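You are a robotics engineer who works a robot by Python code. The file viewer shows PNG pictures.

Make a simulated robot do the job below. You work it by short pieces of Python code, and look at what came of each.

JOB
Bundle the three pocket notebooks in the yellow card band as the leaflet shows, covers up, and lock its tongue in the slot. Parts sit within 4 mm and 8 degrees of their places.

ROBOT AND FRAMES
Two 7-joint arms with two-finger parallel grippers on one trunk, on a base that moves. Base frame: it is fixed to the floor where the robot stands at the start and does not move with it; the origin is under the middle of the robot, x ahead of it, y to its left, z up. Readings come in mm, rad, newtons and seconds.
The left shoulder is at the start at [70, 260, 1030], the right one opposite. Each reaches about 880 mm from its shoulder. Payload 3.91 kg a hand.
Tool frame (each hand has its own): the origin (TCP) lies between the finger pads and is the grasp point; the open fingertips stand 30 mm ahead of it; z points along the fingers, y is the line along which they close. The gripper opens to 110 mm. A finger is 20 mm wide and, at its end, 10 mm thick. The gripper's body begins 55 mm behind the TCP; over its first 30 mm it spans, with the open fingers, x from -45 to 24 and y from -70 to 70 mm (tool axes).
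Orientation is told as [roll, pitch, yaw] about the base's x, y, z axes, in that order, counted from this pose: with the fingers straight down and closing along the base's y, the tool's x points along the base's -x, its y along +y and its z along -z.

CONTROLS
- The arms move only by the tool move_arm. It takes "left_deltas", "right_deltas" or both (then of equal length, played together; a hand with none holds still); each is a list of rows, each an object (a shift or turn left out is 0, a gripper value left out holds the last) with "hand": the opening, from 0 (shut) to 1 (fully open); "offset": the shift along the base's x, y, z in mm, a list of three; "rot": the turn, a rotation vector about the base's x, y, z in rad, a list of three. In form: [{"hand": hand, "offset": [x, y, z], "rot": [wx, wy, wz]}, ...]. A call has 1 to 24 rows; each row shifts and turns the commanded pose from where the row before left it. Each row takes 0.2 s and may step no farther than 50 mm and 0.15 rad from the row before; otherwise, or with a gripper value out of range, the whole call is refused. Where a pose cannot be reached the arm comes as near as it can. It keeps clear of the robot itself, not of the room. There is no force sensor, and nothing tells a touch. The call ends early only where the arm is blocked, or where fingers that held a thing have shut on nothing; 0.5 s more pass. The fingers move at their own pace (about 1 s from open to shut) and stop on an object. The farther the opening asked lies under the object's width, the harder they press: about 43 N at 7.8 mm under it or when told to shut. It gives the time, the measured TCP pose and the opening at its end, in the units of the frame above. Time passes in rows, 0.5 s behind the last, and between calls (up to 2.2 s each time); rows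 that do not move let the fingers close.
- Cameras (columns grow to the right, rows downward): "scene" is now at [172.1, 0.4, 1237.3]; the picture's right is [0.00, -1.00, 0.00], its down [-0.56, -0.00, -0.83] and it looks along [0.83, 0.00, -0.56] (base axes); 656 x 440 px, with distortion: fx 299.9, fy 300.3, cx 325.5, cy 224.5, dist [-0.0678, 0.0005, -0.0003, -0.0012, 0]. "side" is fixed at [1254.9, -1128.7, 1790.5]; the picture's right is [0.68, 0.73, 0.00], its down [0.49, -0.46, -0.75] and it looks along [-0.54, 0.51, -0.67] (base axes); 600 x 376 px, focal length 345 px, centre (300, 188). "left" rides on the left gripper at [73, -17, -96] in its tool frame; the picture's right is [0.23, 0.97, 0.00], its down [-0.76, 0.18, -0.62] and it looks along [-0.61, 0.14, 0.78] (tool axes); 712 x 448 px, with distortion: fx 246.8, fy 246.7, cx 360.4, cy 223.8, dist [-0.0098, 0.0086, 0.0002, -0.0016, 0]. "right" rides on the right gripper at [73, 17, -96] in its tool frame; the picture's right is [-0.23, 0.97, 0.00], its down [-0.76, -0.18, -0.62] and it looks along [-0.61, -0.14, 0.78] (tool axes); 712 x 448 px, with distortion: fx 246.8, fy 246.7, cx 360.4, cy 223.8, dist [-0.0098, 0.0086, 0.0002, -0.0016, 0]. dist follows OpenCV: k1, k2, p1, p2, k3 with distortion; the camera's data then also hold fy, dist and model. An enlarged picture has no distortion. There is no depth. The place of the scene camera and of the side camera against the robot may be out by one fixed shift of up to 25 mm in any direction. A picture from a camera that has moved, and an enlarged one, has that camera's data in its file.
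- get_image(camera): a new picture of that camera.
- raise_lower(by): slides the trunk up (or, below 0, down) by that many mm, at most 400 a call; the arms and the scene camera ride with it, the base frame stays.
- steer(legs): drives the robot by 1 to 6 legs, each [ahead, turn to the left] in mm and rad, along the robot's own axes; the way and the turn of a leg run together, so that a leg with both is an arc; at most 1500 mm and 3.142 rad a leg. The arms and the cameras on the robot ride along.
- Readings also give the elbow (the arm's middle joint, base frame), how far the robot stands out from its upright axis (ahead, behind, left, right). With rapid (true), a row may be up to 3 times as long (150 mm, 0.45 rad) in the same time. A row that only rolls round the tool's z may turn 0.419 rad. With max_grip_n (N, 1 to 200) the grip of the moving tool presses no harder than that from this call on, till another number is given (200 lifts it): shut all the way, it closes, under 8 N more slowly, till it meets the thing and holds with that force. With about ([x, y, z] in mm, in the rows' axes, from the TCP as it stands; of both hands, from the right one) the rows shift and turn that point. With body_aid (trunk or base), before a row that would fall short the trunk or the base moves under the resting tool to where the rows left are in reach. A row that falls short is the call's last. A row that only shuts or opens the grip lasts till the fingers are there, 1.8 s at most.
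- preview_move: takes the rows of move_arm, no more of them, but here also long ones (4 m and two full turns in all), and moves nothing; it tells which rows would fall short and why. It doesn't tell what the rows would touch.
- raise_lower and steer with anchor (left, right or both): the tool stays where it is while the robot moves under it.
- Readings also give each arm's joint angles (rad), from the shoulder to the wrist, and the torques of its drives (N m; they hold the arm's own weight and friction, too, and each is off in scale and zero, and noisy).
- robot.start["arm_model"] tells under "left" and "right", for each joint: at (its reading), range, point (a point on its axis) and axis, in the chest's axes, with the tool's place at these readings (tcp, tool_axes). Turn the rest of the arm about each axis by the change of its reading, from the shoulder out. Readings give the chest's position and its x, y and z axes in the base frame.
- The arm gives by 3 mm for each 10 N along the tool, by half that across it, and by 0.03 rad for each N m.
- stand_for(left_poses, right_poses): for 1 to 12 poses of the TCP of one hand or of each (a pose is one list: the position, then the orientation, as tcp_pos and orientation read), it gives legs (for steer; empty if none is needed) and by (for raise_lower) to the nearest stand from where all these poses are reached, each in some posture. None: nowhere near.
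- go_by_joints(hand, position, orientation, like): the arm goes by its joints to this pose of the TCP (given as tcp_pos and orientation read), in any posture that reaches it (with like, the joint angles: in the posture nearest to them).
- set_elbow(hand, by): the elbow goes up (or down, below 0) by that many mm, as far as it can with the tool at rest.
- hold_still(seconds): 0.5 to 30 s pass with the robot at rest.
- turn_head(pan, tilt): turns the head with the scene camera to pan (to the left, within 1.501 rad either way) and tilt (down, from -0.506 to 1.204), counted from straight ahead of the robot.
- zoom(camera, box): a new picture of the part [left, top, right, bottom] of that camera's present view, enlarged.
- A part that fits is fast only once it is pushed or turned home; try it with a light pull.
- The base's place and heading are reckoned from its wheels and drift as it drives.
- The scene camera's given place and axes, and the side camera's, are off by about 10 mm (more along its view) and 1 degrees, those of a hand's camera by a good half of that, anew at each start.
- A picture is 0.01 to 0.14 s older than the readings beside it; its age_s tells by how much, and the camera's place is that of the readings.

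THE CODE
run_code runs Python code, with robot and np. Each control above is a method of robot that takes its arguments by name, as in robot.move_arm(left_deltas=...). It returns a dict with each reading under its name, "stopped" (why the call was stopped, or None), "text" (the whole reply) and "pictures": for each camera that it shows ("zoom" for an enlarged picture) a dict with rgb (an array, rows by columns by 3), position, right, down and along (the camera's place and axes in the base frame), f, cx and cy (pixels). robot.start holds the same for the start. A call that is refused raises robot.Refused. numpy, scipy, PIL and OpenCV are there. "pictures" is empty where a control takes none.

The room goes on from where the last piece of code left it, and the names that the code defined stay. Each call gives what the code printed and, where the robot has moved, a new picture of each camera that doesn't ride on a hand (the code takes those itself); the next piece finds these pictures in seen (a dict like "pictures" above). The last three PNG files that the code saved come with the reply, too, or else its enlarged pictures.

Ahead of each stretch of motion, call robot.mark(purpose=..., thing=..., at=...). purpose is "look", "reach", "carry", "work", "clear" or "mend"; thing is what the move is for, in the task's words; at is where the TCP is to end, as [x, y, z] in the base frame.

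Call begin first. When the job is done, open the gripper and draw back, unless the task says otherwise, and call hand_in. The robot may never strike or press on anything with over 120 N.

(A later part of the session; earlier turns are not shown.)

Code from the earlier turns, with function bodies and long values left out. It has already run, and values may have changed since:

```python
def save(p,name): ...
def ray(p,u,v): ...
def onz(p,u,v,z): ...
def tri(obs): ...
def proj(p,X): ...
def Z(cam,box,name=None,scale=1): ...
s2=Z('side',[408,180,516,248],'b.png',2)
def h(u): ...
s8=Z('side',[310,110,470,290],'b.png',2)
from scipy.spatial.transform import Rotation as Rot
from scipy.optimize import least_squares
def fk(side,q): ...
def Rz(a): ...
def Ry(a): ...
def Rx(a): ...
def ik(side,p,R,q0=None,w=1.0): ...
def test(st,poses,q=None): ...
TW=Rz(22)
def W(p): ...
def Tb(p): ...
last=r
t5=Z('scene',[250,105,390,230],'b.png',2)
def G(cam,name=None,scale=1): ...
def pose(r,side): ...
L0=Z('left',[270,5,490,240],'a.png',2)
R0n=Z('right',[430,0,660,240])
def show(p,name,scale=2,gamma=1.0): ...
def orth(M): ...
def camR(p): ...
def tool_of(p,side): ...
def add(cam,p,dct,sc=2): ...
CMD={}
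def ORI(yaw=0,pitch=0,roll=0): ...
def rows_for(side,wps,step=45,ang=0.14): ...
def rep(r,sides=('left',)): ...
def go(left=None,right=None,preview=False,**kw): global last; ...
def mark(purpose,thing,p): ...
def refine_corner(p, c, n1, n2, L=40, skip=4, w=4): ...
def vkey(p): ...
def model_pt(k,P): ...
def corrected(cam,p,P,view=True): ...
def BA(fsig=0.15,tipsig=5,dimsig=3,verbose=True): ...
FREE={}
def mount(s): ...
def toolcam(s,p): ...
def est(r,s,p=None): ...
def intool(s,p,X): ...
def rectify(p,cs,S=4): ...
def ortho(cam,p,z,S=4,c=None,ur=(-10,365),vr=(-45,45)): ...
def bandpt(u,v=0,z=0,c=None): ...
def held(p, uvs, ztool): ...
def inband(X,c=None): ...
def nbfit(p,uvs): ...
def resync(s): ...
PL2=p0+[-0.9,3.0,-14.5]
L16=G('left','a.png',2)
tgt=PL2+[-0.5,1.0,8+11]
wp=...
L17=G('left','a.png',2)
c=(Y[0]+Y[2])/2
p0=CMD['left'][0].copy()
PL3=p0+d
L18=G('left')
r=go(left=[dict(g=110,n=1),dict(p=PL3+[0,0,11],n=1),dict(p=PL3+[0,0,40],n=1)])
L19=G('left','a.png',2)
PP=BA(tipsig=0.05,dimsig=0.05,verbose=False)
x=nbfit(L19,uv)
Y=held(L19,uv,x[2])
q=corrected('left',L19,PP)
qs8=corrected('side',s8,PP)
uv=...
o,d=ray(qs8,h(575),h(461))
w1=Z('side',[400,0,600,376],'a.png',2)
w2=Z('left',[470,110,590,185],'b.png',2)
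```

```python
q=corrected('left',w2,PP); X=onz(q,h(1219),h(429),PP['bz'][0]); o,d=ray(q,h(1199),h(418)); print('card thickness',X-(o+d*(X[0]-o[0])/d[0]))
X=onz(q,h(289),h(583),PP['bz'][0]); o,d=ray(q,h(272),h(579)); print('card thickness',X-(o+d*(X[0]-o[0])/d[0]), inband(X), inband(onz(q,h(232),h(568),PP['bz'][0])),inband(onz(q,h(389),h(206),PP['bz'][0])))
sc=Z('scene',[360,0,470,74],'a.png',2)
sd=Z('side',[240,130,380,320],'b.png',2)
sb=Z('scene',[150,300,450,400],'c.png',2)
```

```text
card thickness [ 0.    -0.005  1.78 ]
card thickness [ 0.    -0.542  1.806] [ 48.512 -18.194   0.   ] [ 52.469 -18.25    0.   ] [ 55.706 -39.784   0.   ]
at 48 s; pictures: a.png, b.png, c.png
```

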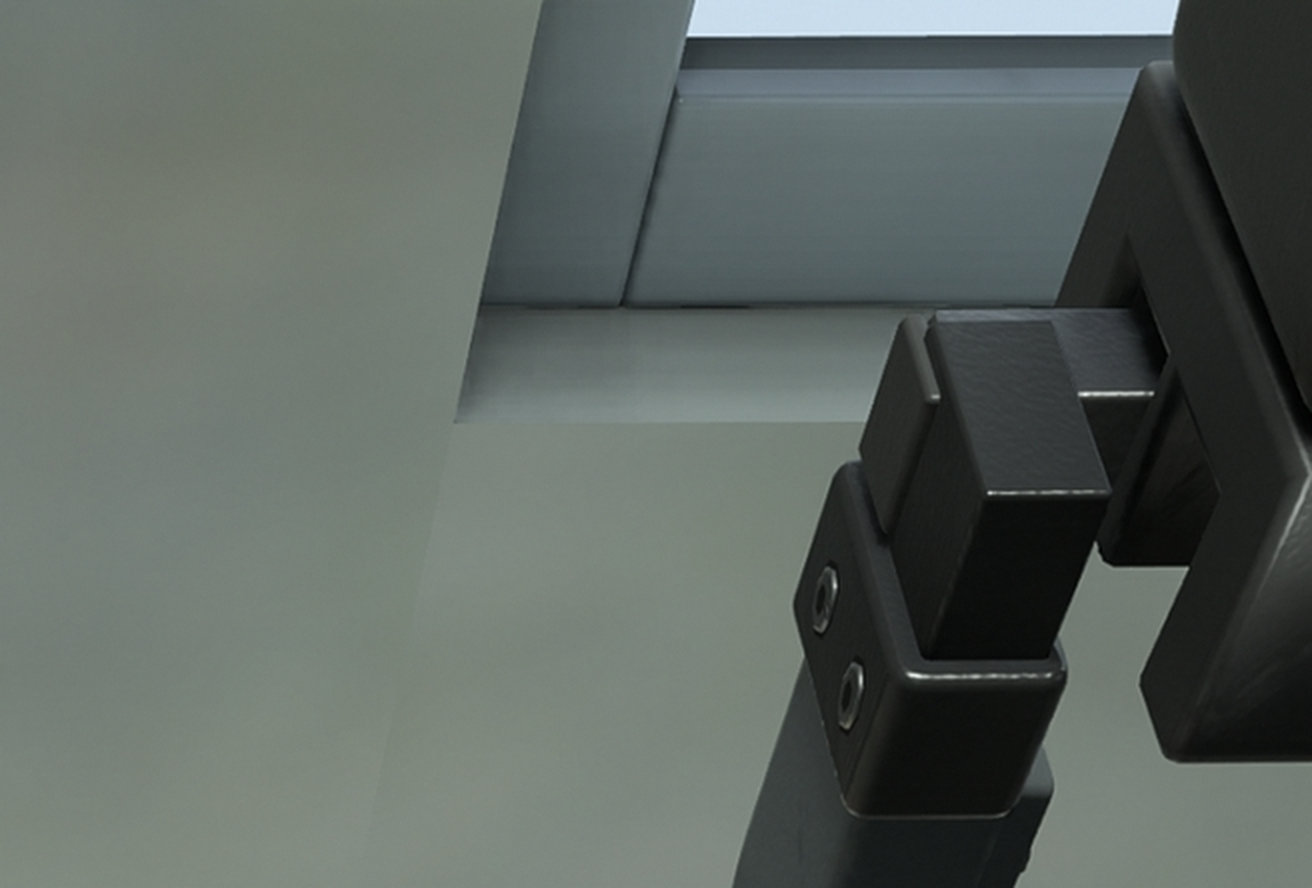

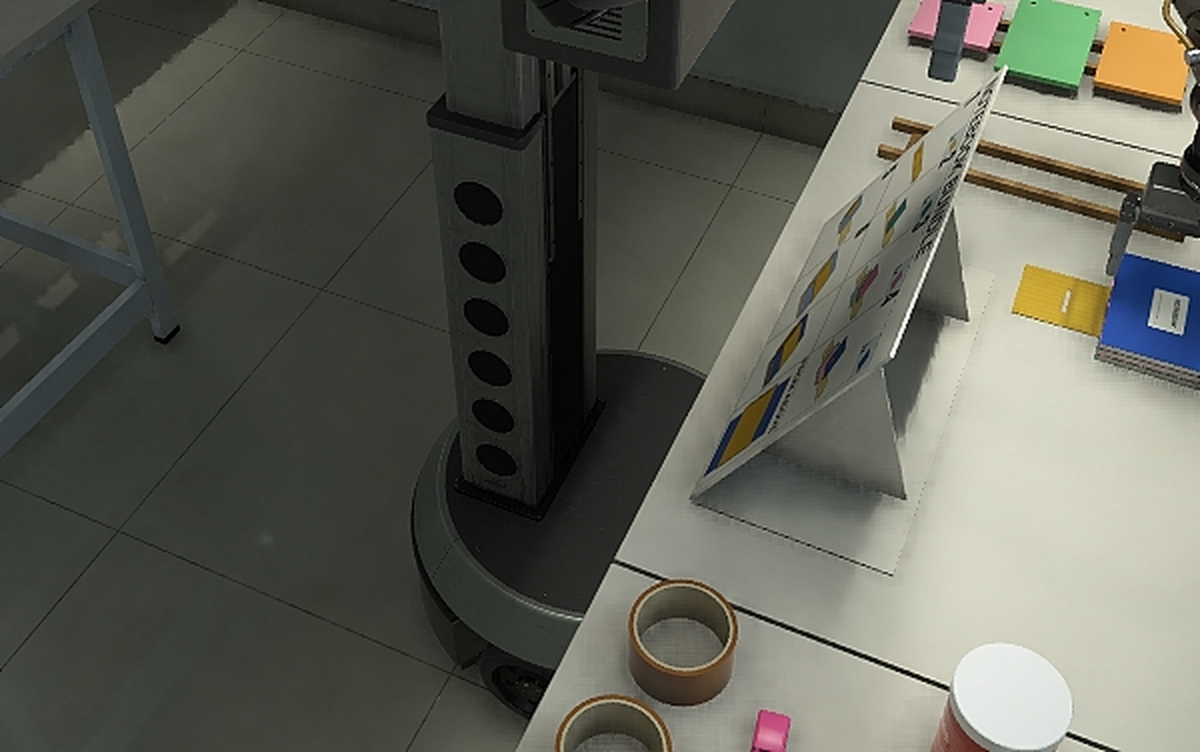

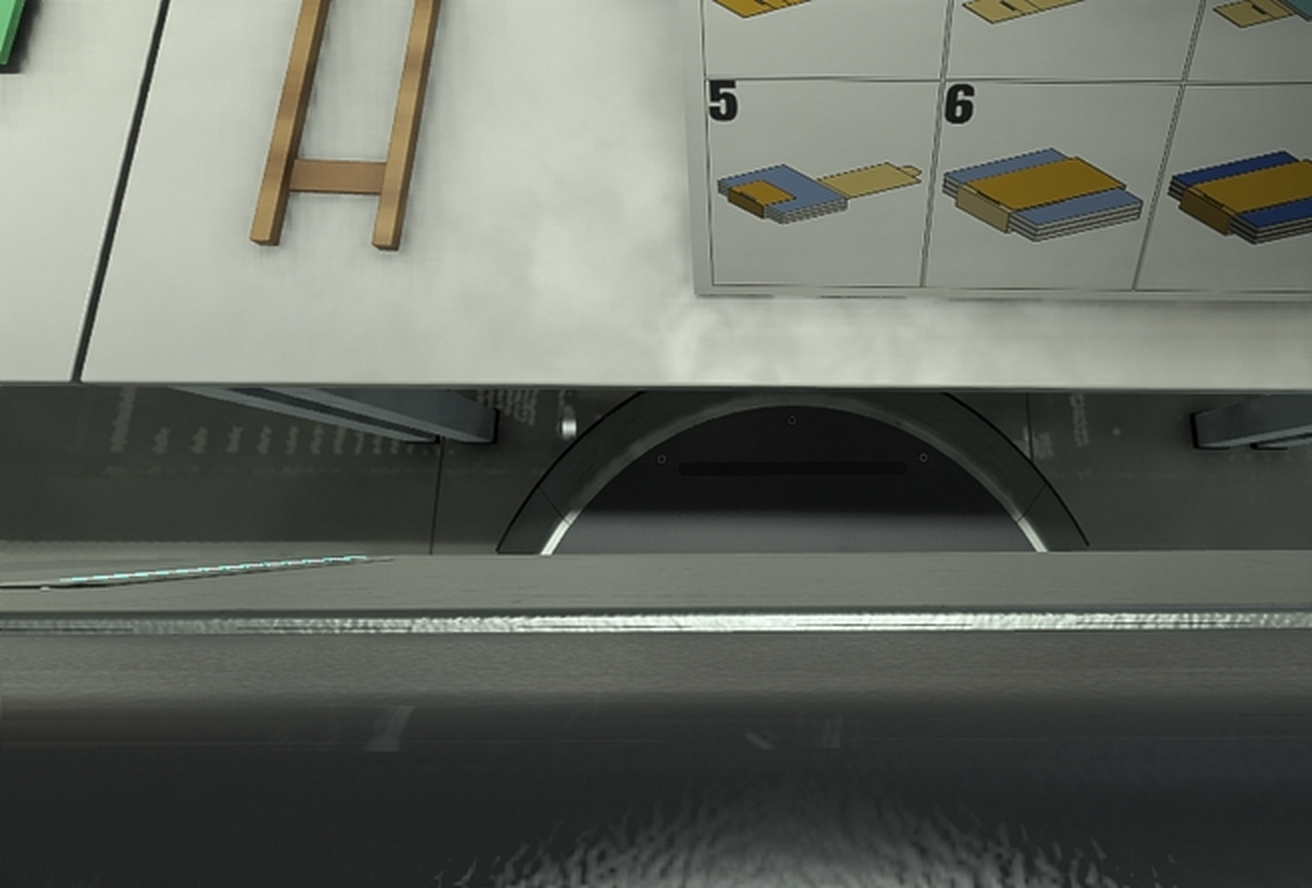

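```python
print('wall',tri([(corrected('scene',sc,PP),h(455),h(422)),(corrected('side',w1,PP),h(1074),h(436))]))
q=corrected('scene',sb,PP); print('legs',onz(q,h(494),h(443),0),onz(q,h(1196),h(447),0),'edge',onz(q,h(83),h(381),758.5),onz(q,h(800),h(385),758.5))
o,d=ray(corrected('side',sd,PP),h(525),h(130)); print('column',o+d*(-495-o[1])/d[1])
def tipT(tip,R): return np.array(tip,float)-30*R[:,2]
def test2(st,poses,q):
    c=np.array([st[0],st[1],1030+st[2]]); q=dict(q)
    for side,name,tip,R in poses:
        qq,e=ik(side,tipT(tip,R)-c,R,q[side]); q[side]=qq
        pts=fk(side,qq)[2]+c
        print(side[0],name,'err %.1f'%e,qq.round(2),'elb',pts[3].round(),'w5',pts[4].round(),'w6',pts[5].round())
qn={s:last[s+'_joint angles'] for s in('left','right')}
poses=[('left','F0',[763,-361,758],ORI(179)),('left','F45',[778,-361,792],ORI(179,45)),('left','F60',[790,-361,800],ORI(179,60)),('left','push',[760,-361,790],ORI(179)),('left','T0',[1012,-365,758],ORI(179)),('left','T65',[985,-365,810],ORI(179,-65)),('left','T65b',[995,-365,815],ORI(179,0)),('left','T145',[905,-365,810],ORI(179,35)),
('right','a',[850,-520,1050],ORI(-100)),('right','b',[880,-480,900],ORI(-190,0,25)),('right','hold',[920,-405,783],ORI(90,0,50)),('right','tongue',[845,-365,860],ORI(90,0,50))]
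for st in[(420,-395,220),(440,-395,260)]: print(st); test2(st,poses,qn)
```

```text
wall (array([1100.549, -553.586, 1000.513]), [0.7, 0.7])
legs [510.735 -94.644   0.   ] [ 498.049 -808.886    0.   ] edge [497.136 -56.5   758.5  ] [ 490.997 -396.289  758.5  ]
column [ 232.883 -495.     914.419]
(420, -395, 220)
l F0 err 0.0 [ 1.26  0.03 -1.96  1.85 -1.27 -0.41  0.24] elb [ 847. -154. 1124.] w5 [ 793. -369. 1049.] w6 [ 763. -361.  978.]
l F45 err 0.0 [ 1.34 -0.12 -2.13  1.08 -1.29  0.77 -0.43] elb [ 848. -207. 1147.] w5 [ 938. -383. 1022.] w6 [ 933. -361.  948.]
l F60 err 22.2 [ 1.35 -0.27 -2.52  0.88 -1.14  1.31 -0.52] elb [ 836. -252. 1147.] w5 [ 946. -387.  991.] w6 [ 963. -352.  924.]
l push err 0.0 [ 1.55 -0.11 -2.25  1.97 -0.94 -0.26  0.42] elb [ 863. -201. 1224.] w5 [ 778. -370. 1085.] w6 [ 760. -361. 1010.]
l T0 err 0.0 [ 1.48 -0.23 -2.52  0.9  -0.73  0.44 -0.21] elb [ 850. -240. 1192.] w5 [ 980. -371. 1048.] w6 [1012. -365.  978.]
l T65 err 0.0 [ 1.17  0.04 -2.09  1.61 -0.84 -1.55 -0.23] elb [ 834. -147. 1089.] w5 [ 816. -348.  972.] w6 [ 786. -365.  903.]
l T65b err 0.0 [ 1.31 -0.05 -1.57  0.9  -1.42 -0.21 -0.66] elb [ 853. -185. 1152.] w5 [1008. -355. 1111.] w6 [ 995. -365. 1035.]
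l T145 err 9.9 [ 1.43 -0.31 -2.52  0.67 -1.15  1.11 -0.58] elb [ 837. -268. 1176.] w5 [ 992. -397. 1056.] w6 [1022. -361.  994.]
r a err 0.0 [ 1.98  0.34 -1.76  2.12 -1.32  0.3  -1.19] elb [ 829. -754. 1389.] w5 [ 828. -525. 1344.] w6 [ 850. -520. 1270.]
r b err 0.0 [ 1.46  0.56 -1.71  1.97 -0.99 -0.08 -0.04] elb [ 824. -829. 1207.] w5 [ 886. -607. 1169.] w6 [ 880. -573. 1099.]
r hold err 0.0 [ 0.92  0.48 -1.41  1.46 -0.7   0.09  0.71] elb [ 772. -802. 1042.] w5 [ 915. -629.  978.] w6 [ 920. -573.  925.]
r tongue err 0.0 [ 0.94  0.51 -1.38  1.89 -0.75 -0.19  1.  ] elb [ 772. -815. 1053.] w5 [ 857. -597. 1045.] w6 [ 845. -533. 1002.]
(440, -395, 260)
l F0 err 0.0 [ 1.15  0.03 -1.97  1.79 -1.26 -0.5   0.18] elb [ 850. -153. 1123.] w5 [ 800. -368. 1046.] w6 [ 763. -361.  978.]
l F45 err 0.0 [ 1.23 -0.13 -2.1   1.01 -1.31  0.68 -0.48] elb [ 855. -210. 1150.] w5 [ 945. -383. 1021.] w6 [ 933. -361.  948.]
l F60 err 23.2 [ 1.25 -0.28 -2.52  0.81 -1.15  1.25 -0.55] elb [ 843. -255. 1153.] w5 [ 950. -388.  993.] w6 [ 962. -351.  925.]
l push err 0.0 [ 1.43 -0.12 -2.28  1.92 -0.95 -0.35  0.4 ] elb [ 876. -205. 1220.] w5 [ 784. -372. 1083.] w6 [ 760. -361. 1010.]
l T0 err 0.0 [ 1.4  -0.23 -2.52  0.88 -0.71  0.37 -0.21] elb [ 864. -240. 1203.] w5 [ 984. -370. 1050.] w6 [1012. -365.  978.]
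l T65 err 0.0 [ 1.13 -0.03 -2.21  1.53 -0.8  -1.55 -0.15] elb [ 844. -170. 1113.] w5 [ 817. -355.  973.] w6 [ 786. -365.  903.]
l T65b err 0.0 [ 1.28 -0.04 -1.71  0.97 -1.3  -0.17 -0.58] elb [ 870. -180. 1178.] w5 [1006. -358. 1111.] w6 [ 995. -365. 1035.]
l T145 err 6.9 [ 1.34 -0.32 -2.52  0.62 -1.14  1.05 -0.58] elb [ 848. -271. 1184.] w5 [ 999. -397. 1058.] w6 [1025. -362.  994.]
r a err 0.0 [ 1.91  0.33 -1.8   2.2  -1.29  0.19 -1.11] elb [ 859. -750. 1404.] w5 [ 836. -524. 1346.] w6 [ 850. -520. 1270.]
r b err 0.0 [ 1.38  0.56 -1.76  1.98 -0.93 -0.17 -0.08] elb [ 839. -830. 1220.] w5 [ 893. -608. 1167.] w6 [ 880. -573. 1099.]
r hold err 0.0 [ 0.85  0.47 -1.43  1.42 -0.64  0.09  0.64] elb [ 776. -798. 1061.] w5 [ 916. -629.  978.] w6 [ 920. -573.  925.]
r tongue err 0.0 [ 0.85  0.51 -1.41  1.86 -0.69 -0.22  0.9 ] elb [ 773. -815. 1067.] w5 [ 858. -598. 1042.] w6 [ 845. -533. 1002.]
at 48 s; pictures: none, as the robot has not moved
```

```python
test2((472,-395,220),poses,qn)
mark('reach','slot flap of the yellow card band',CMD['left'][0])
r=robot.steer(legs=[[180,0]],anchor='left'); last=r; print(r['text'])
resync('right'); rep(r,('left','right'))
L20=G('left','a.png',2); est(r,'left',L20)
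R20=G('right','b.png',2)
```

```text
l F0 err 0.0 [ 1.26 -0.04 -2.04  1.99 -1.28 -0.47  0.45] elb [ 896. -179. 1120.] w5 [ 794. -377. 1047.] w6 [ 763. -361.  978.]
l F45 err 0.0 [ 1.27 -0.01 -1.97  1.34 -1.29  0.56 -0.25] elb [ 900. -168. 1127.] w5 [ 951. -371. 1023.] w6 [ 933. -361.  948.]
l F60 err 0.0 [ 1.33 -0.23 -2.41  1.   -1.15  1.19 -0.45] elb [ 889. -241. 1140.] w5 [ 973. -391.  981.] w6 [ 980. -361.  910.]
l push err 0.0 [ 1.49 -0.16 -2.21  2.09 -1.05 -0.37  0.59] elb [ 909. -219. 1201.] w5 [ 783. -377. 1082.] w6 [ 760. -361. 1010.]
l T0 err 0.0 [ 1.52 -0.15 -2.4   1.2  -0.77  0.22 -0.12] elb [ 911. -213. 1209.] w5 [ 995. -367. 1054.] w6 [1012. -365.  978.]
l T65 err 0.0 [ 1.08  0.1  -2.05  1.76 -0.66 -1.73 -0.46] elb [ 869. -124. 1058.] w5 [ 826. -332.  960.] w6 [ 786. -365.  903.]
l T65b err 0.0 [ 1.32  0.03 -1.64  1.25 -1.42 -0.22 -0.38] elb [ 908. -153. 1152.] w5 [1011. -359. 1111.] w6 [ 995. -365. 1035.]
l T145 err 0.0 [ 1.38 -0.18 -2.08  0.85 -1.42  0.69 -0.61] elb [ 900. -229. 1165.] w5 [1032. -393. 1063.] w6 [1031. -365.  990.]
r a err 0.0 [ 2.02  0.34 -1.75  2.32 -1.26  0.29 -0.97] elb [ 875. -751. 1404.] w5 [ 830. -529. 1344.] w6 [ 850. -520. 1270.]
r b err 0.0 [ 1.5   0.57 -1.8   2.16 -0.93 -0.19  0.1 ] elb [ 875. -834. 1218.] w5 [ 894. -606. 1168.] w6 [ 880. -573. 1099.]
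r hold err 0.0 [ 0.94  0.55 -1.56  1.67 -0.55 -0.    0.81] elb [ 814. -828. 1050.] w5 [ 920. -633.  974.] w6 [ 920. -573.  925.]
r tongue err 0.0 [ 0.98  0.55 -1.55  2.05 -0.62 -0.3   1.07] elb [ 824. -827. 1063.] w5 [ 865. -597. 1040.] w6 [ 845. -533. 1002.]
time_s: 54.2
left_tcp_pos: [962.3, -2.7, 846.7]
left_orientation: [-0.001, -0.002, 1.937]
left_gripper_width: 110.2
left_joint angles: [1.489, 0.052, -1.972, 1.679, -1.176, -0.124, -1.531]
left_joint torques: [18.64, -0.18, 6.3, 1.22, 0.08, -0.21, 0.07]
left_elbow: [883.6, 194.8, 1207.6]
right_tcp_pos: [945.5, -205.8, 1198.1]
right_orientation: [0.002, -0.001, 0.374]
right_gripper_width: 109.9
right_joint angles: [2.283, 0.442, -1.607, 2.313, -1.297, 0.648, -2.759]
right_joint torques: [10.98, -0.41, 3.68, -4.17, 0.11, -0.03, -0.13]
right_elbow: [1019.6, -445.8, 1480.1]
trunk travel left (down, up): [-759.0, 181.0]
robot x, y, heading: [560.9, -204.8, 0.373]
stands out: [518.0, 284.0, 329.0, 458.0]
chest position: [560.2, -201.4, 1249.1]
chest axes: [[0.9304, 0.3667, -0.0002], [-0.3667, 0.9304, 0.0001], [0.0002, 0.0, 1.0]]
head pan, tilt: [0.002, 1.1]
stopped in leg 1: the robot was blocked (the scanner: something stands in the base's way); the commanded pose is now the measured one
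resync right [ 800.3 -544.9 1198.1]
left cmd [ 891.9 -360.7  848.2] read [ 891.2 -363.   846.7] roterr [ 0.002 -0.001 -0.004] w 110.2 q [1.489, 0.052, -1.972, 1.679, -1.176, -0.124, -1.531] tq [18.64, -0.18, 6.3, 1.22, 0.08, -0.21, 0.07] elb [ 892. -150. 1208.]
right cmd [ 800.3 -544.9 1198.1] read [ 799.6 -545.  1198.1] roterr [0. 0. 0.] w 109.9 q [2.283, 0.442, -1.607, 2.313, -1.297, 0.648, -2.759] tq [10.98, -0.41, 3.68, -4.17, 0.11, -0.03, -0.13] elb [ 778. -795. 1480.]
stopped: stopped in leg 1: the robot was blocked (the scanner: something stands in the base's way); the commanded pose is now the measured one chest [ 444.  -396.6 1249.1] t 54.2
 fk [ 891.1 -363.4  846.6] [ 0.001 -0.    -0.003]
 cam [ 891.8 -363.4  847.3] [ 0.003 -0.    -0.003]
at 54 s; pictures: scene, side, a.png, b.png
```

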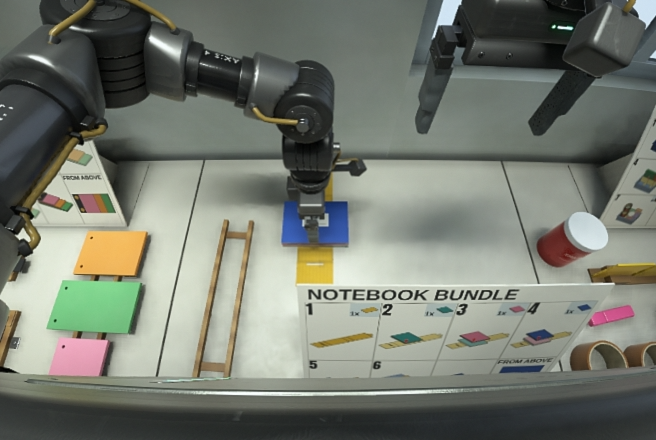

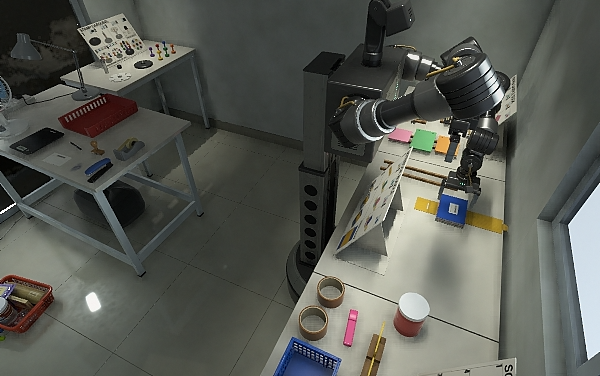

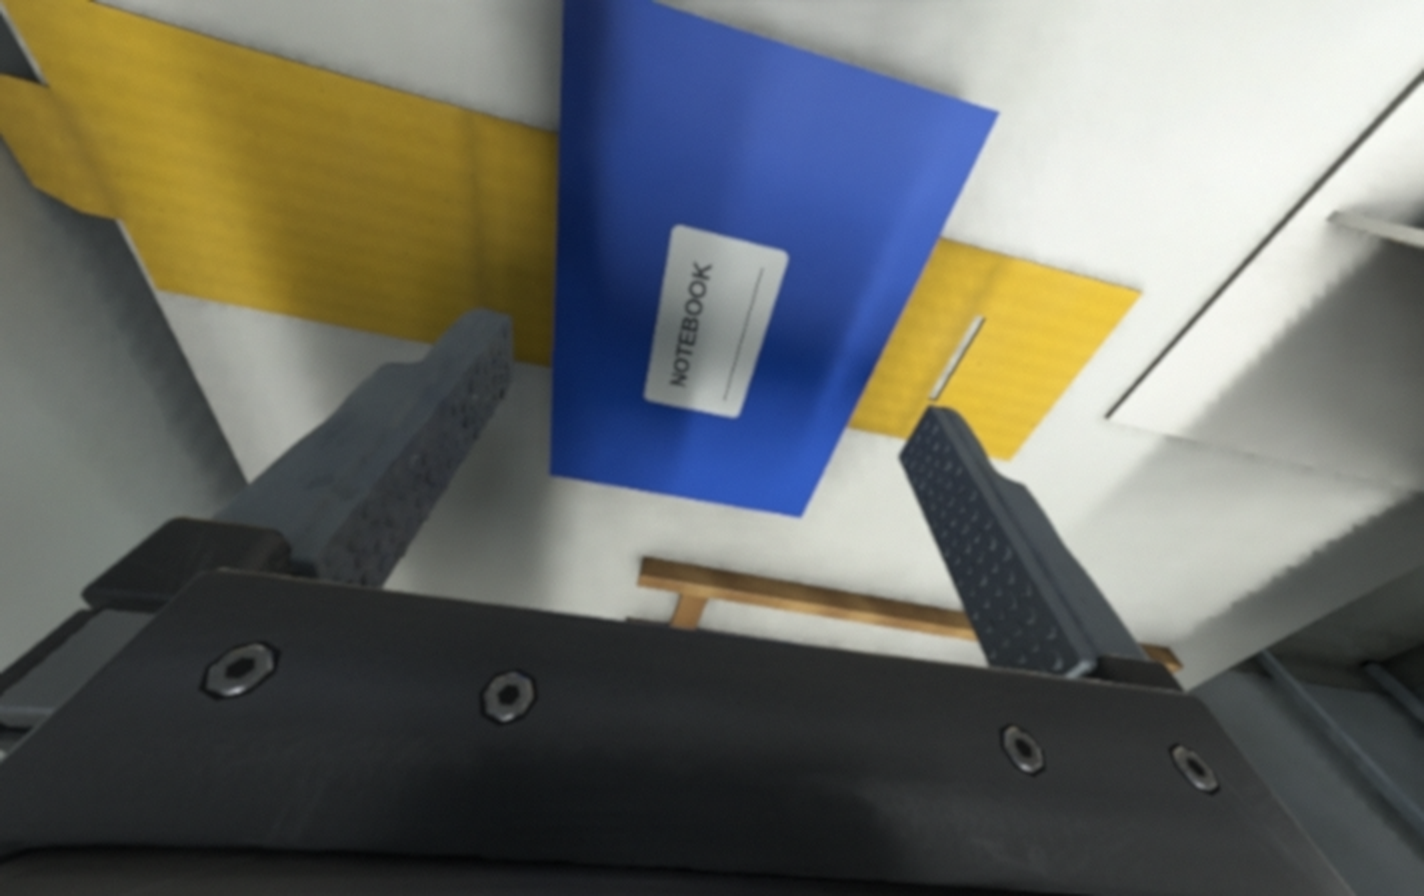

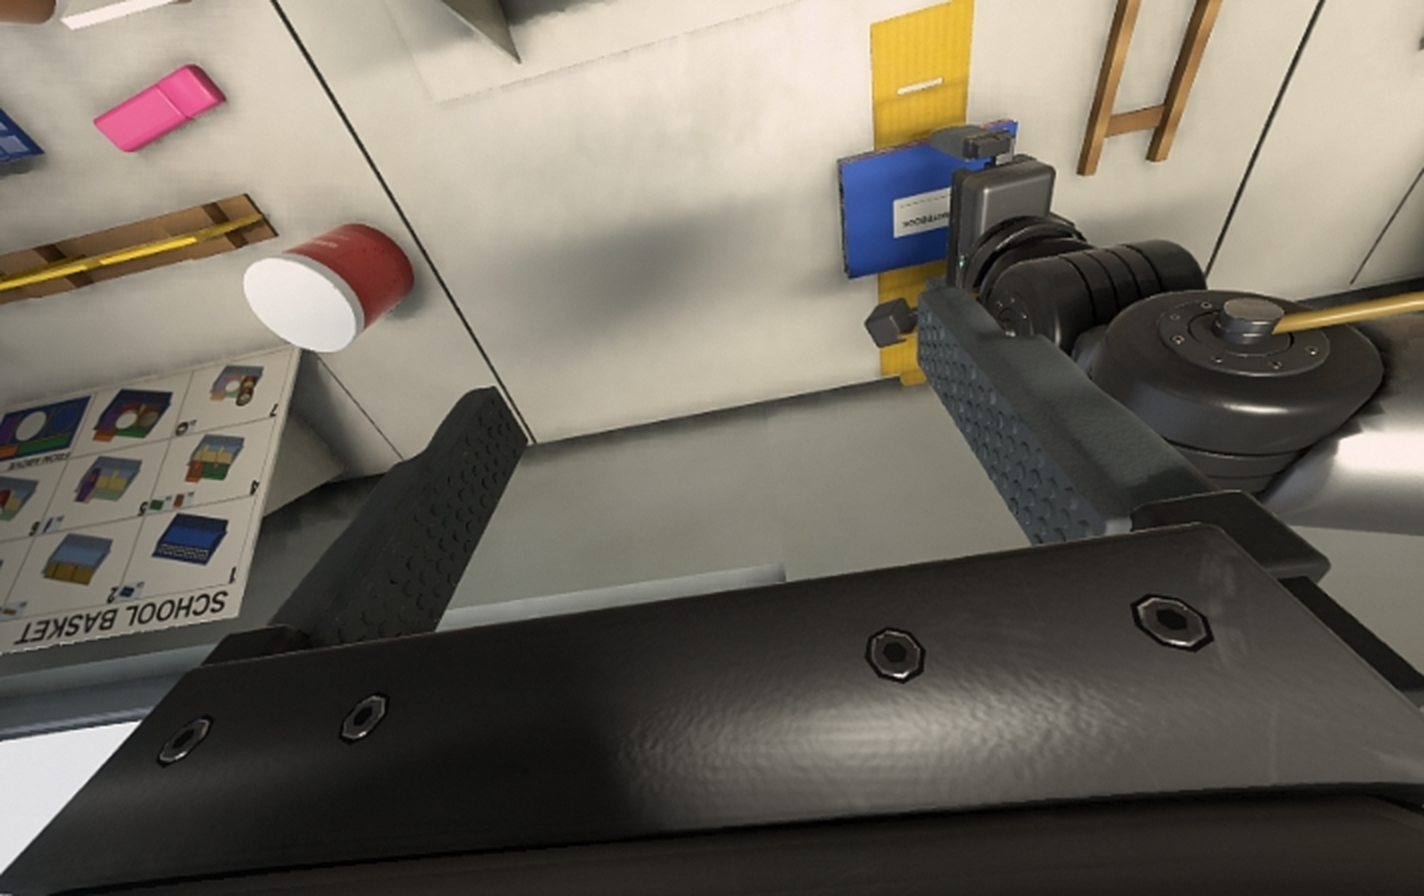

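```python
resync('left')
def path(fn,n,**kw):
    out=[]
    for i in range(1,n+1):
        tip,R=fn(i/n); out.append(dict(p=tipT(tip,R),R=R,n=1,**kw))
    return out
def tip_now(s): return CMD[s][0]+30*CMD[s][1][:,2]
def bez(ps,t):
    ps=[np.array(p,float) for p in ps]
    while len(ps)>1: ps=[a*(1-t)+b*t for a,b in zip(ps[:-1],ps[1:])]
    return ps[0]
tl=tip_now('left'); tr=tip_now('right')
wl=path(lambda t:(bez([tl,[800,-362,825],[768,-361,825],[768,-361,772]],t),ORI(89+90*t)),20,g=94)
wr=path(lambda t:(bez([tr,[870,-570,1150],[890,-570,1000]],t),ORI(-155*t,0,0)),20,g=0)
go(left=wl,right=wr,preview=True)
mark('reach','slot flap of the yellow card band',[768,-361,789])
r=go(left=wl,right=wr)
L21=G('left','a.png',2); est(r,'left',L21)
R21=G('right','b.png',2); est(r,'right',R21)
```

```text
resync left [ 891.2 -363.2  846.7]
20 rows: every row is in reach
left cmd [ 768. -361.  802.] read [ 767.9 -360.9  801.9] roterr [-0.002  0.     0.   ] w 92.9 q [1.325, 0.0, -2.023, 1.96, -1.239, -0.398, 0.372] tq [15.2, -2.15, 5.37, 2.74, 0.11, -0.27, 0.06] elb [ 880. -171. 1145.]
right cmd [ 890. -570. 1030.] read [ 890.1 -569.8 1030.7] roterr [-0.001  0.002  0.   ] w 0.0 q [1.951, 0.426, -1.955, 2.112, -1.206, 0.187, -0.365] tq [14.9, -0.17, 4.53, -1.78, 0.12, -0.08, -0.12] elb [ 845. -790. 1370.]
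stopped: None chest [ 443.6 -396.  1249. ] t 58.8
 fk [ 768.4 -359.3  800.8] [-0.001 -0.002  0.002]
 cam [ 769.  -359.8  801.8] [-0.002 -0.     0.001]
 fk [ 888.9 -569.2 1028.7] [0.    0.002 0.002]
 cam [ 889.  -571.4 1029.6] [-0.001  0.002  0.001]
at 59 s; pictures: scene, side, a.png, b.png
```

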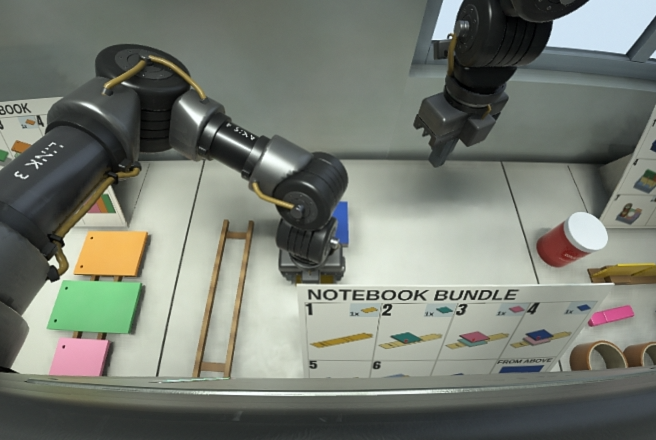

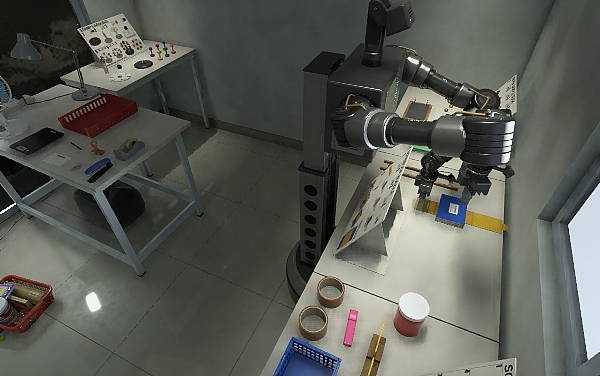

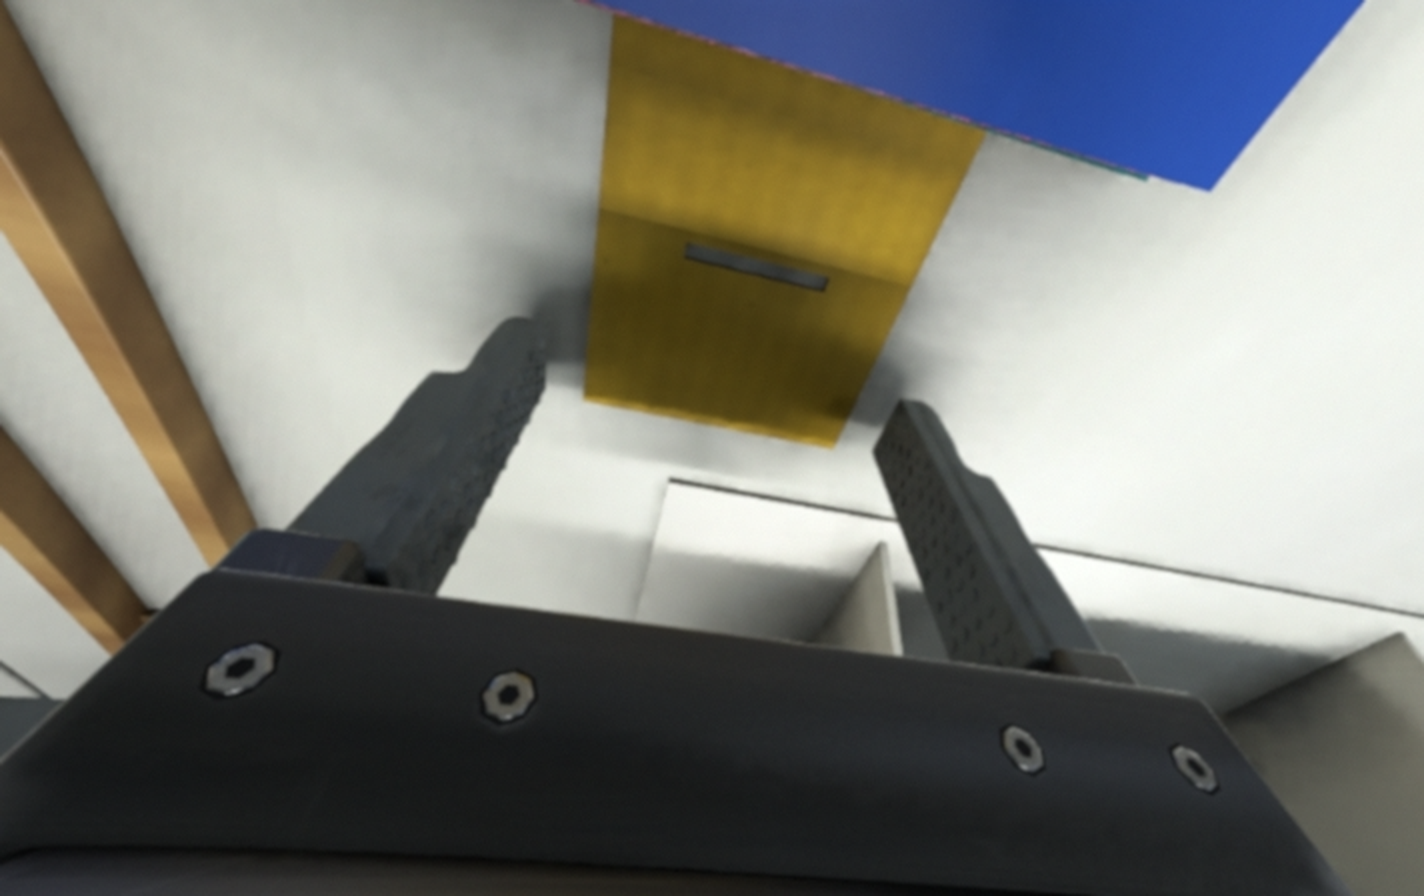

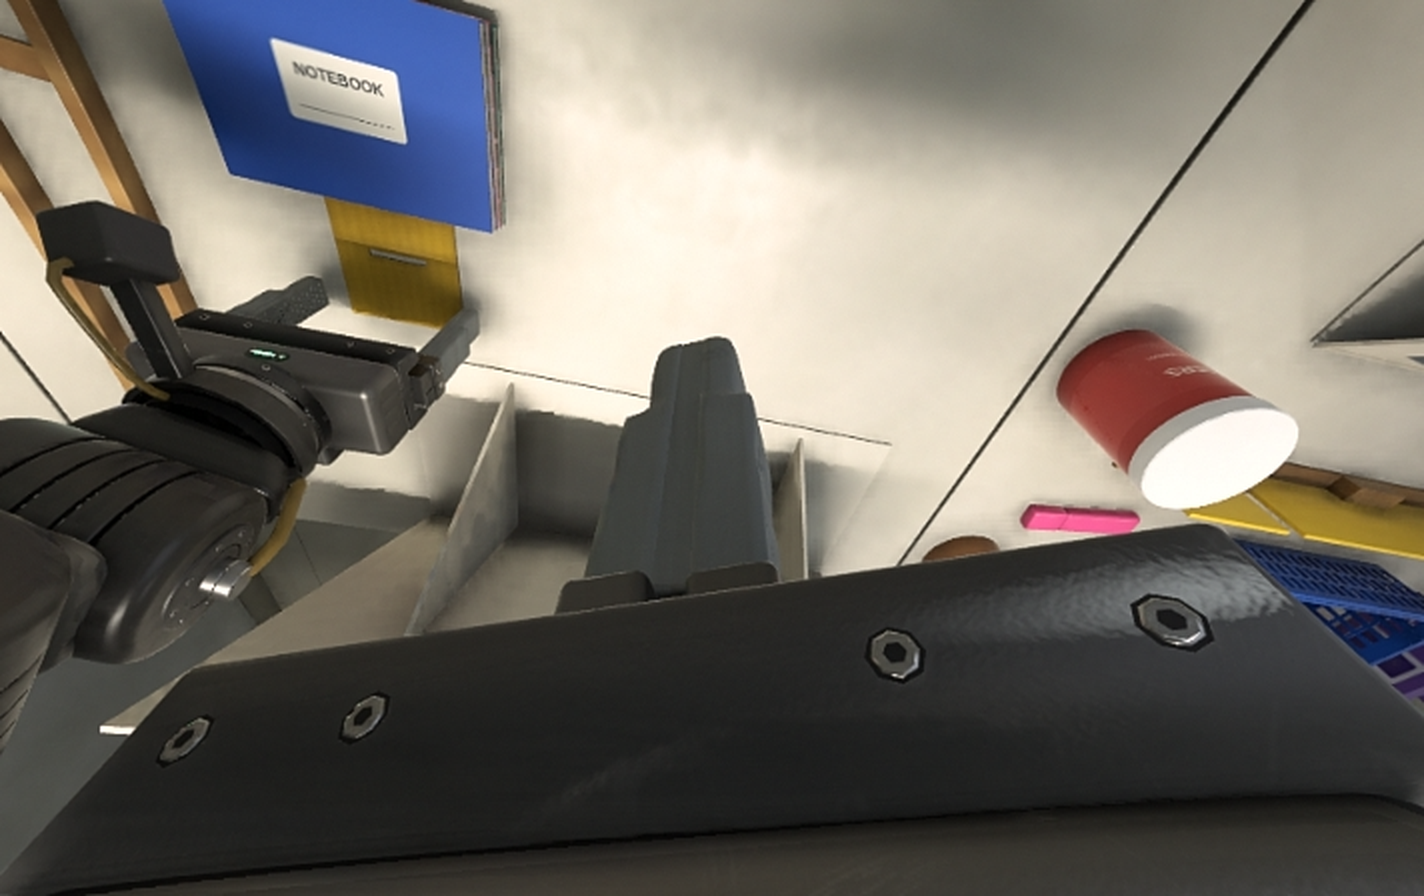

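```python
def segd(a,b,c,d):
    t=np.linspace(0,1,40)[:,None]; A=a+(b-a)*t; B=c+(d-c)*t
    return np.linalg.norm(A[:,None]-B[None],axis=2).min()
LA,LB=np.array([682,-350,1024.]),np.array([672,-770,1024.])
def arm_now(s):
    C=orth(np.array(last['chest axes']).T); pts=fk(s,last[s+'_joint angles'])[2]@C.T+last['chest position']; pts=pts@TW
    print(s,'leaflet dist upper %.0f fore %.0f wrist %.0f'%(segd(pts[1],pts[3],LA,LB),segd(pts[3],pts[4],LA,LB),segd(pts[4],pts[5],LA,LB)),pts[3].round(),pts[4].round(),pts[5].round())
def sim(s,wps,every=4):
    C=TW.T@orth(np.array(last['chest axes']).T); c=Tb(last['chest position']); q=last[s+'_joint angles']
    for i,w in enumerate(wps):
        q,e=ik(s,C.T@(w['p']-c),C.T@w['R'],q); pts=fk(s,q)[2]@C.T+c
        if i%every==every-1 or i==len(wps)-1: print(i,'err %.1f'%e,q.round(2),'elb',pts[3].round(),'w5',pts[4].round(),'w6',pts[5].round(),'leaf %.0f %.0f %.0f'%(segd(pts[1],pts[3],LA,LB),segd(pts[3],pts[4],LA,LB),segd(pts[4],pts[5],LA,LB)))
tr=tip_now('right')
wr=path(lambda t:(bez([tr,[915,-560,880],[920,-470,815]],t),ORI(-155-115*t,0,45*t)),18)
sim('right',wr)
arm_now('left');arm_now('right')
# band pose in the left tool frame
def pnp(cam,pts,x0):
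    def f(x): return (proj(cam,Rot.from_rotvec(x[3:]).apply([p for p,_ in pts])+x[:3])-np.array([[h(u),h(v)] for _,(u,v) in pts])).ravel()
    s=least_squares(f,x0); print('pnp res',s.fun.round(1)); return s.x
q=corrected('left',L21,PP)
pts=[((0,39.9,0),(583,398)),((0,-39.9,0),(835,449)),((55.5,39.9,0),(599,210)),((55.5,-39.9,0),(912,288)),((90.5,-74,23.4),(1212,191)),((88.6,-74.2,0),(1148,179))]
def shiftfit(q,pts):
    def f(x): return (proj(q,[bandpt(*p)+x[:3]+np.cross([0,0,x[3]/1000],bandpt(*p)-bandpt(140)) for p,_ in pts])-np.array([[h(u),h(v)] for _,(u,v) in pts])).ravel()
    s=least_squares(f,np.zeros(4)); print('shift',s.x.round(2),'res',s.fun.round(1)); return s.x
sh=shiftfit(q,pts); t,R=tool_of(L21,'left'); print('tip in band',inband(Tb(t+30*R[:,2])-sh[:3]))
```

```text
3 err 0.0 [ 1.8   0.54 -1.95  2.07 -1.08  0.06 -0.06] elb [ 843. -830. 1313.] w5 [ 895. -613. 1242.] w6 [ 900. -600. 1166.] leaf 252 310 265
7 err 0.0 [ 1.62  0.62 -1.92  1.99 -0.93 -0.    0.21] elb [ 834. -857. 1256.] w5 [ 909. -647. 1184.] w6 [ 908. -620. 1111.] leaf 228 279 248
11 err 0.0 [ 1.44  0.67 -1.86  1.9  -0.77 -0.01  0.48] elb [ 821. -870. 1200.] w5 [ 915. -670. 1122.] w6 [ 915. -631. 1055.] leaf 198 237 241
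15 err 0.0 [ 1.26  0.66 -1.78  1.78 -0.62  0.05  0.77] elb [ 809. -868. 1145.] w5 [ 916. -679. 1059.] w6 [ 919. -630.  999.] leaf 162 198 242
17 err 0.0 [ 1.16  0.64 -1.73  1.71 -0.55  0.09  0.92] elb [ 802. -862. 1117.] w5 [ 915. -677. 1028.] w6 [ 920. -625.  971.] leaf 143 179 241
left leaflet dist upper 259 fore 121 wrist 92 [ 879. -167. 1144.] [ 796. -370. 1062.] [ 768. -359.  991.]
right leaflet dist upper 267 fore 336 wrist 288 [ 845. -790. 1370.] [ 875. -570. 1295.] [ 889. -569. 1219.]
shift [-0.11 -0.41  2.4  -3.16] res [ 0.4  2.5  0.6  1.5  0.3 -2.4  3.1 -1.   4.4  0.3 -9.2 -0. ]
tip in band [18.643  1.879  9.254]
at 59 s; pictures: none, as the robot has not moved
```

```python
pts=pts[:-1]+[((88.6,-74.2,7.5),(1148,179))]
sh=shiftfit(q,pts[:-1]); print('tip in band',inband(Tb(t+30*R[:,2])-sh[:3]))
sh=shiftfit(q,pts[:4]); print('tip in band',inband(Tb(t+30*R[:,2])-sh[:3]))
zf=Z('left',[260,95,480,235],'a.png',2); show(zf,'a.png',2,0.7)
```

```text
shift [-0.76  0.32  1.    0.61] res [ 0.5  2.3 -0.3  0.7 -0.1 -1.5  1.1 -1.2 -0.8  0.3]
tip in band [19.305  1.157 10.648]
shift [-1.39 -0.03 -0.25 -2.69] res [ 0.7  1.7 -1.3  0.3  0.5 -1.  -0.2 -0.6]
tip in band [19.933  1.522 11.907]
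at 59 s; pictures: a.png
```

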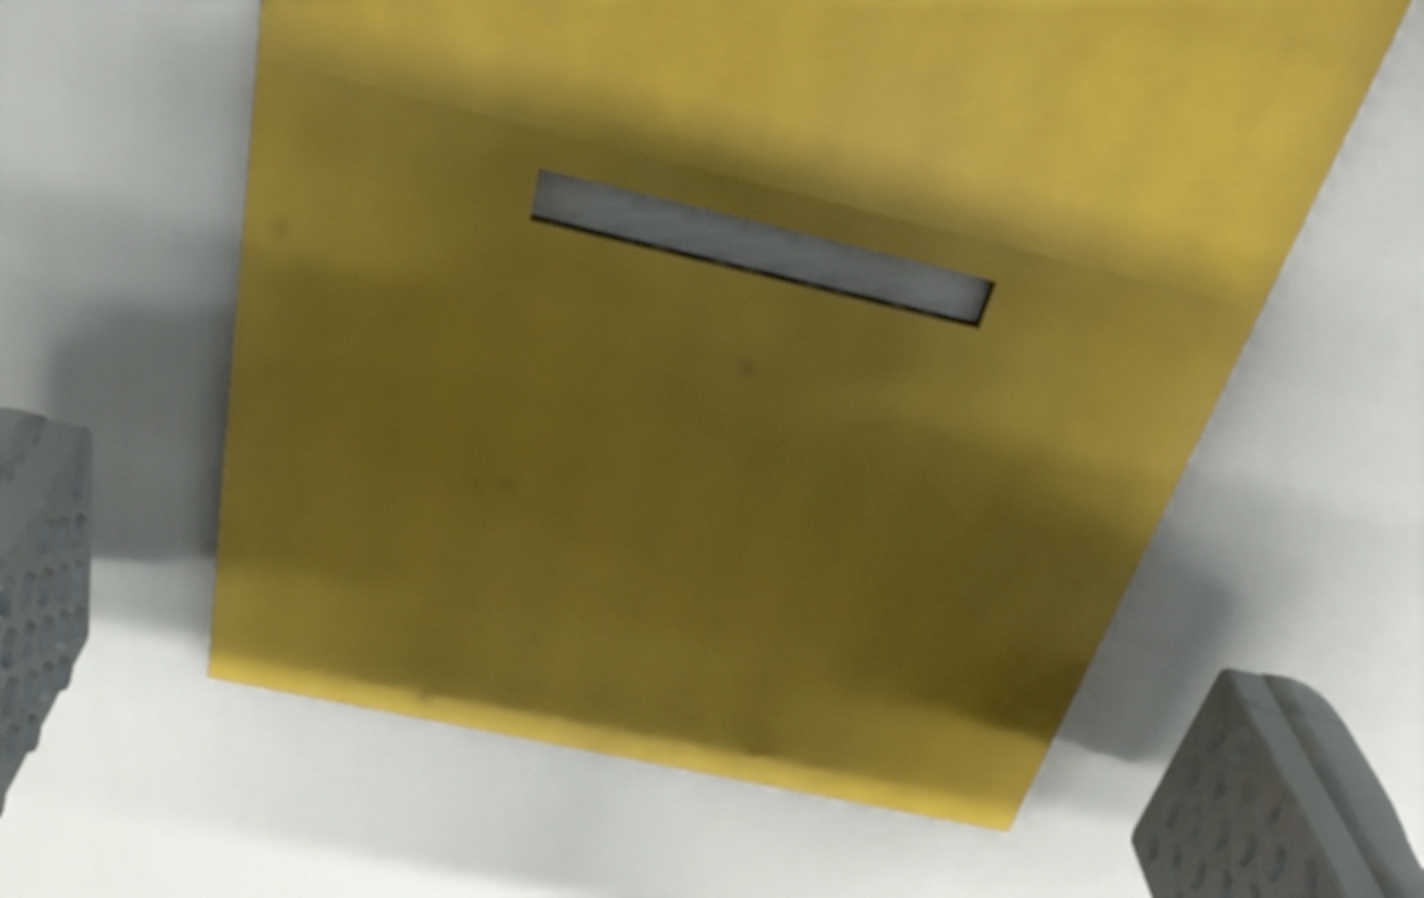

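```python
qz=corrected('left',zf,PP)
sh=shiftfit(qz,[((0,39.9,0),(208,677)),((0,-39.9,0),(1010,832)),((55.5,39.9,0),(256,60)),((55.5,-39.9,0),(1261,309)),((52.5,18.4,0),(540,169)),((48.5,-18.4,0),(978,329))])
tb=inband(Tb(t+30*R[:,2])-sh[:3]); print('tip in band',tb)
p0=CMD['left'][0].copy(); d=np.array([0,-tb[1],-(tb[2]+1.8+1.2)]); print(d); assert -16<d[2]<-12
wl=[dict(p=p0,n=12),dict(p=p0+d+[0,0,4],n=3),dict(p=p0+d,n=3)]
mark('reach','slot flap of the yellow card band',p0+d)
r=go(left=wl,right=wr)
arm_now('right')
L22=G('left','a.png',2); est(r,'left',L22)
R22=G('right','b.png',2); est(r,'right',R22)
```

```text
shift [-1.08  0.42  0.44  0.28] res [ 1.   1.6 -1.7  0.3  0.6 -1.3  0.4 -1.  -0.3  0.5 -0.2  0.3]
tip in band [19.63   1.062 11.212]
[  0.     -1.062 -14.212]
left cmd [ 768.  -362.1  787.8] read [ 767.3 -363.4  790.3] roterr [ 0.     0.    -0.001] w 92.8 q [1.314, -0.009, -2.047, 1.929, -1.21, -0.403, 0.346] tq [14.73, -1.27, 4.29, 2.21, -0.26, -0.1, 0.05] elb [ 876. -173. 1140.]
right cmd [ 920.  -491.2  836.2] read [ 920.2 -490.9  835.6] roterr [ 0.002 -0.001  0.003] w 0.0 q [1.168, 0.641, -1.737, 1.71, -0.555, 0.089, 0.918] tq [14.65, 1.3, 5.7, 1.99, 0.95, 0.21, -0.22] elb [ 806. -863. 1118.]
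stopped: None chest [ 442.1 -397.5 1248.2] t 63.0
right leaflet dist upper 143 fore 179 wrist 240 [ 802. -863. 1117.] [ 914. -678. 1028.] [ 920. -626.  971.]
 fk [ 767.  -362.8  789.9] [ 0.  0. -0.]
 cam [ 770.1 -361.9  790. ] [0.    0.001 0.001]
 fk [ 919.2 -491.8  836.1] [-0.001 -0.     0.002]
 cam [ 921.5 -491.   835.6] [-0.001  0.001  0.003]
at 63 s; pictures: scene, side, a.png, b.png
```

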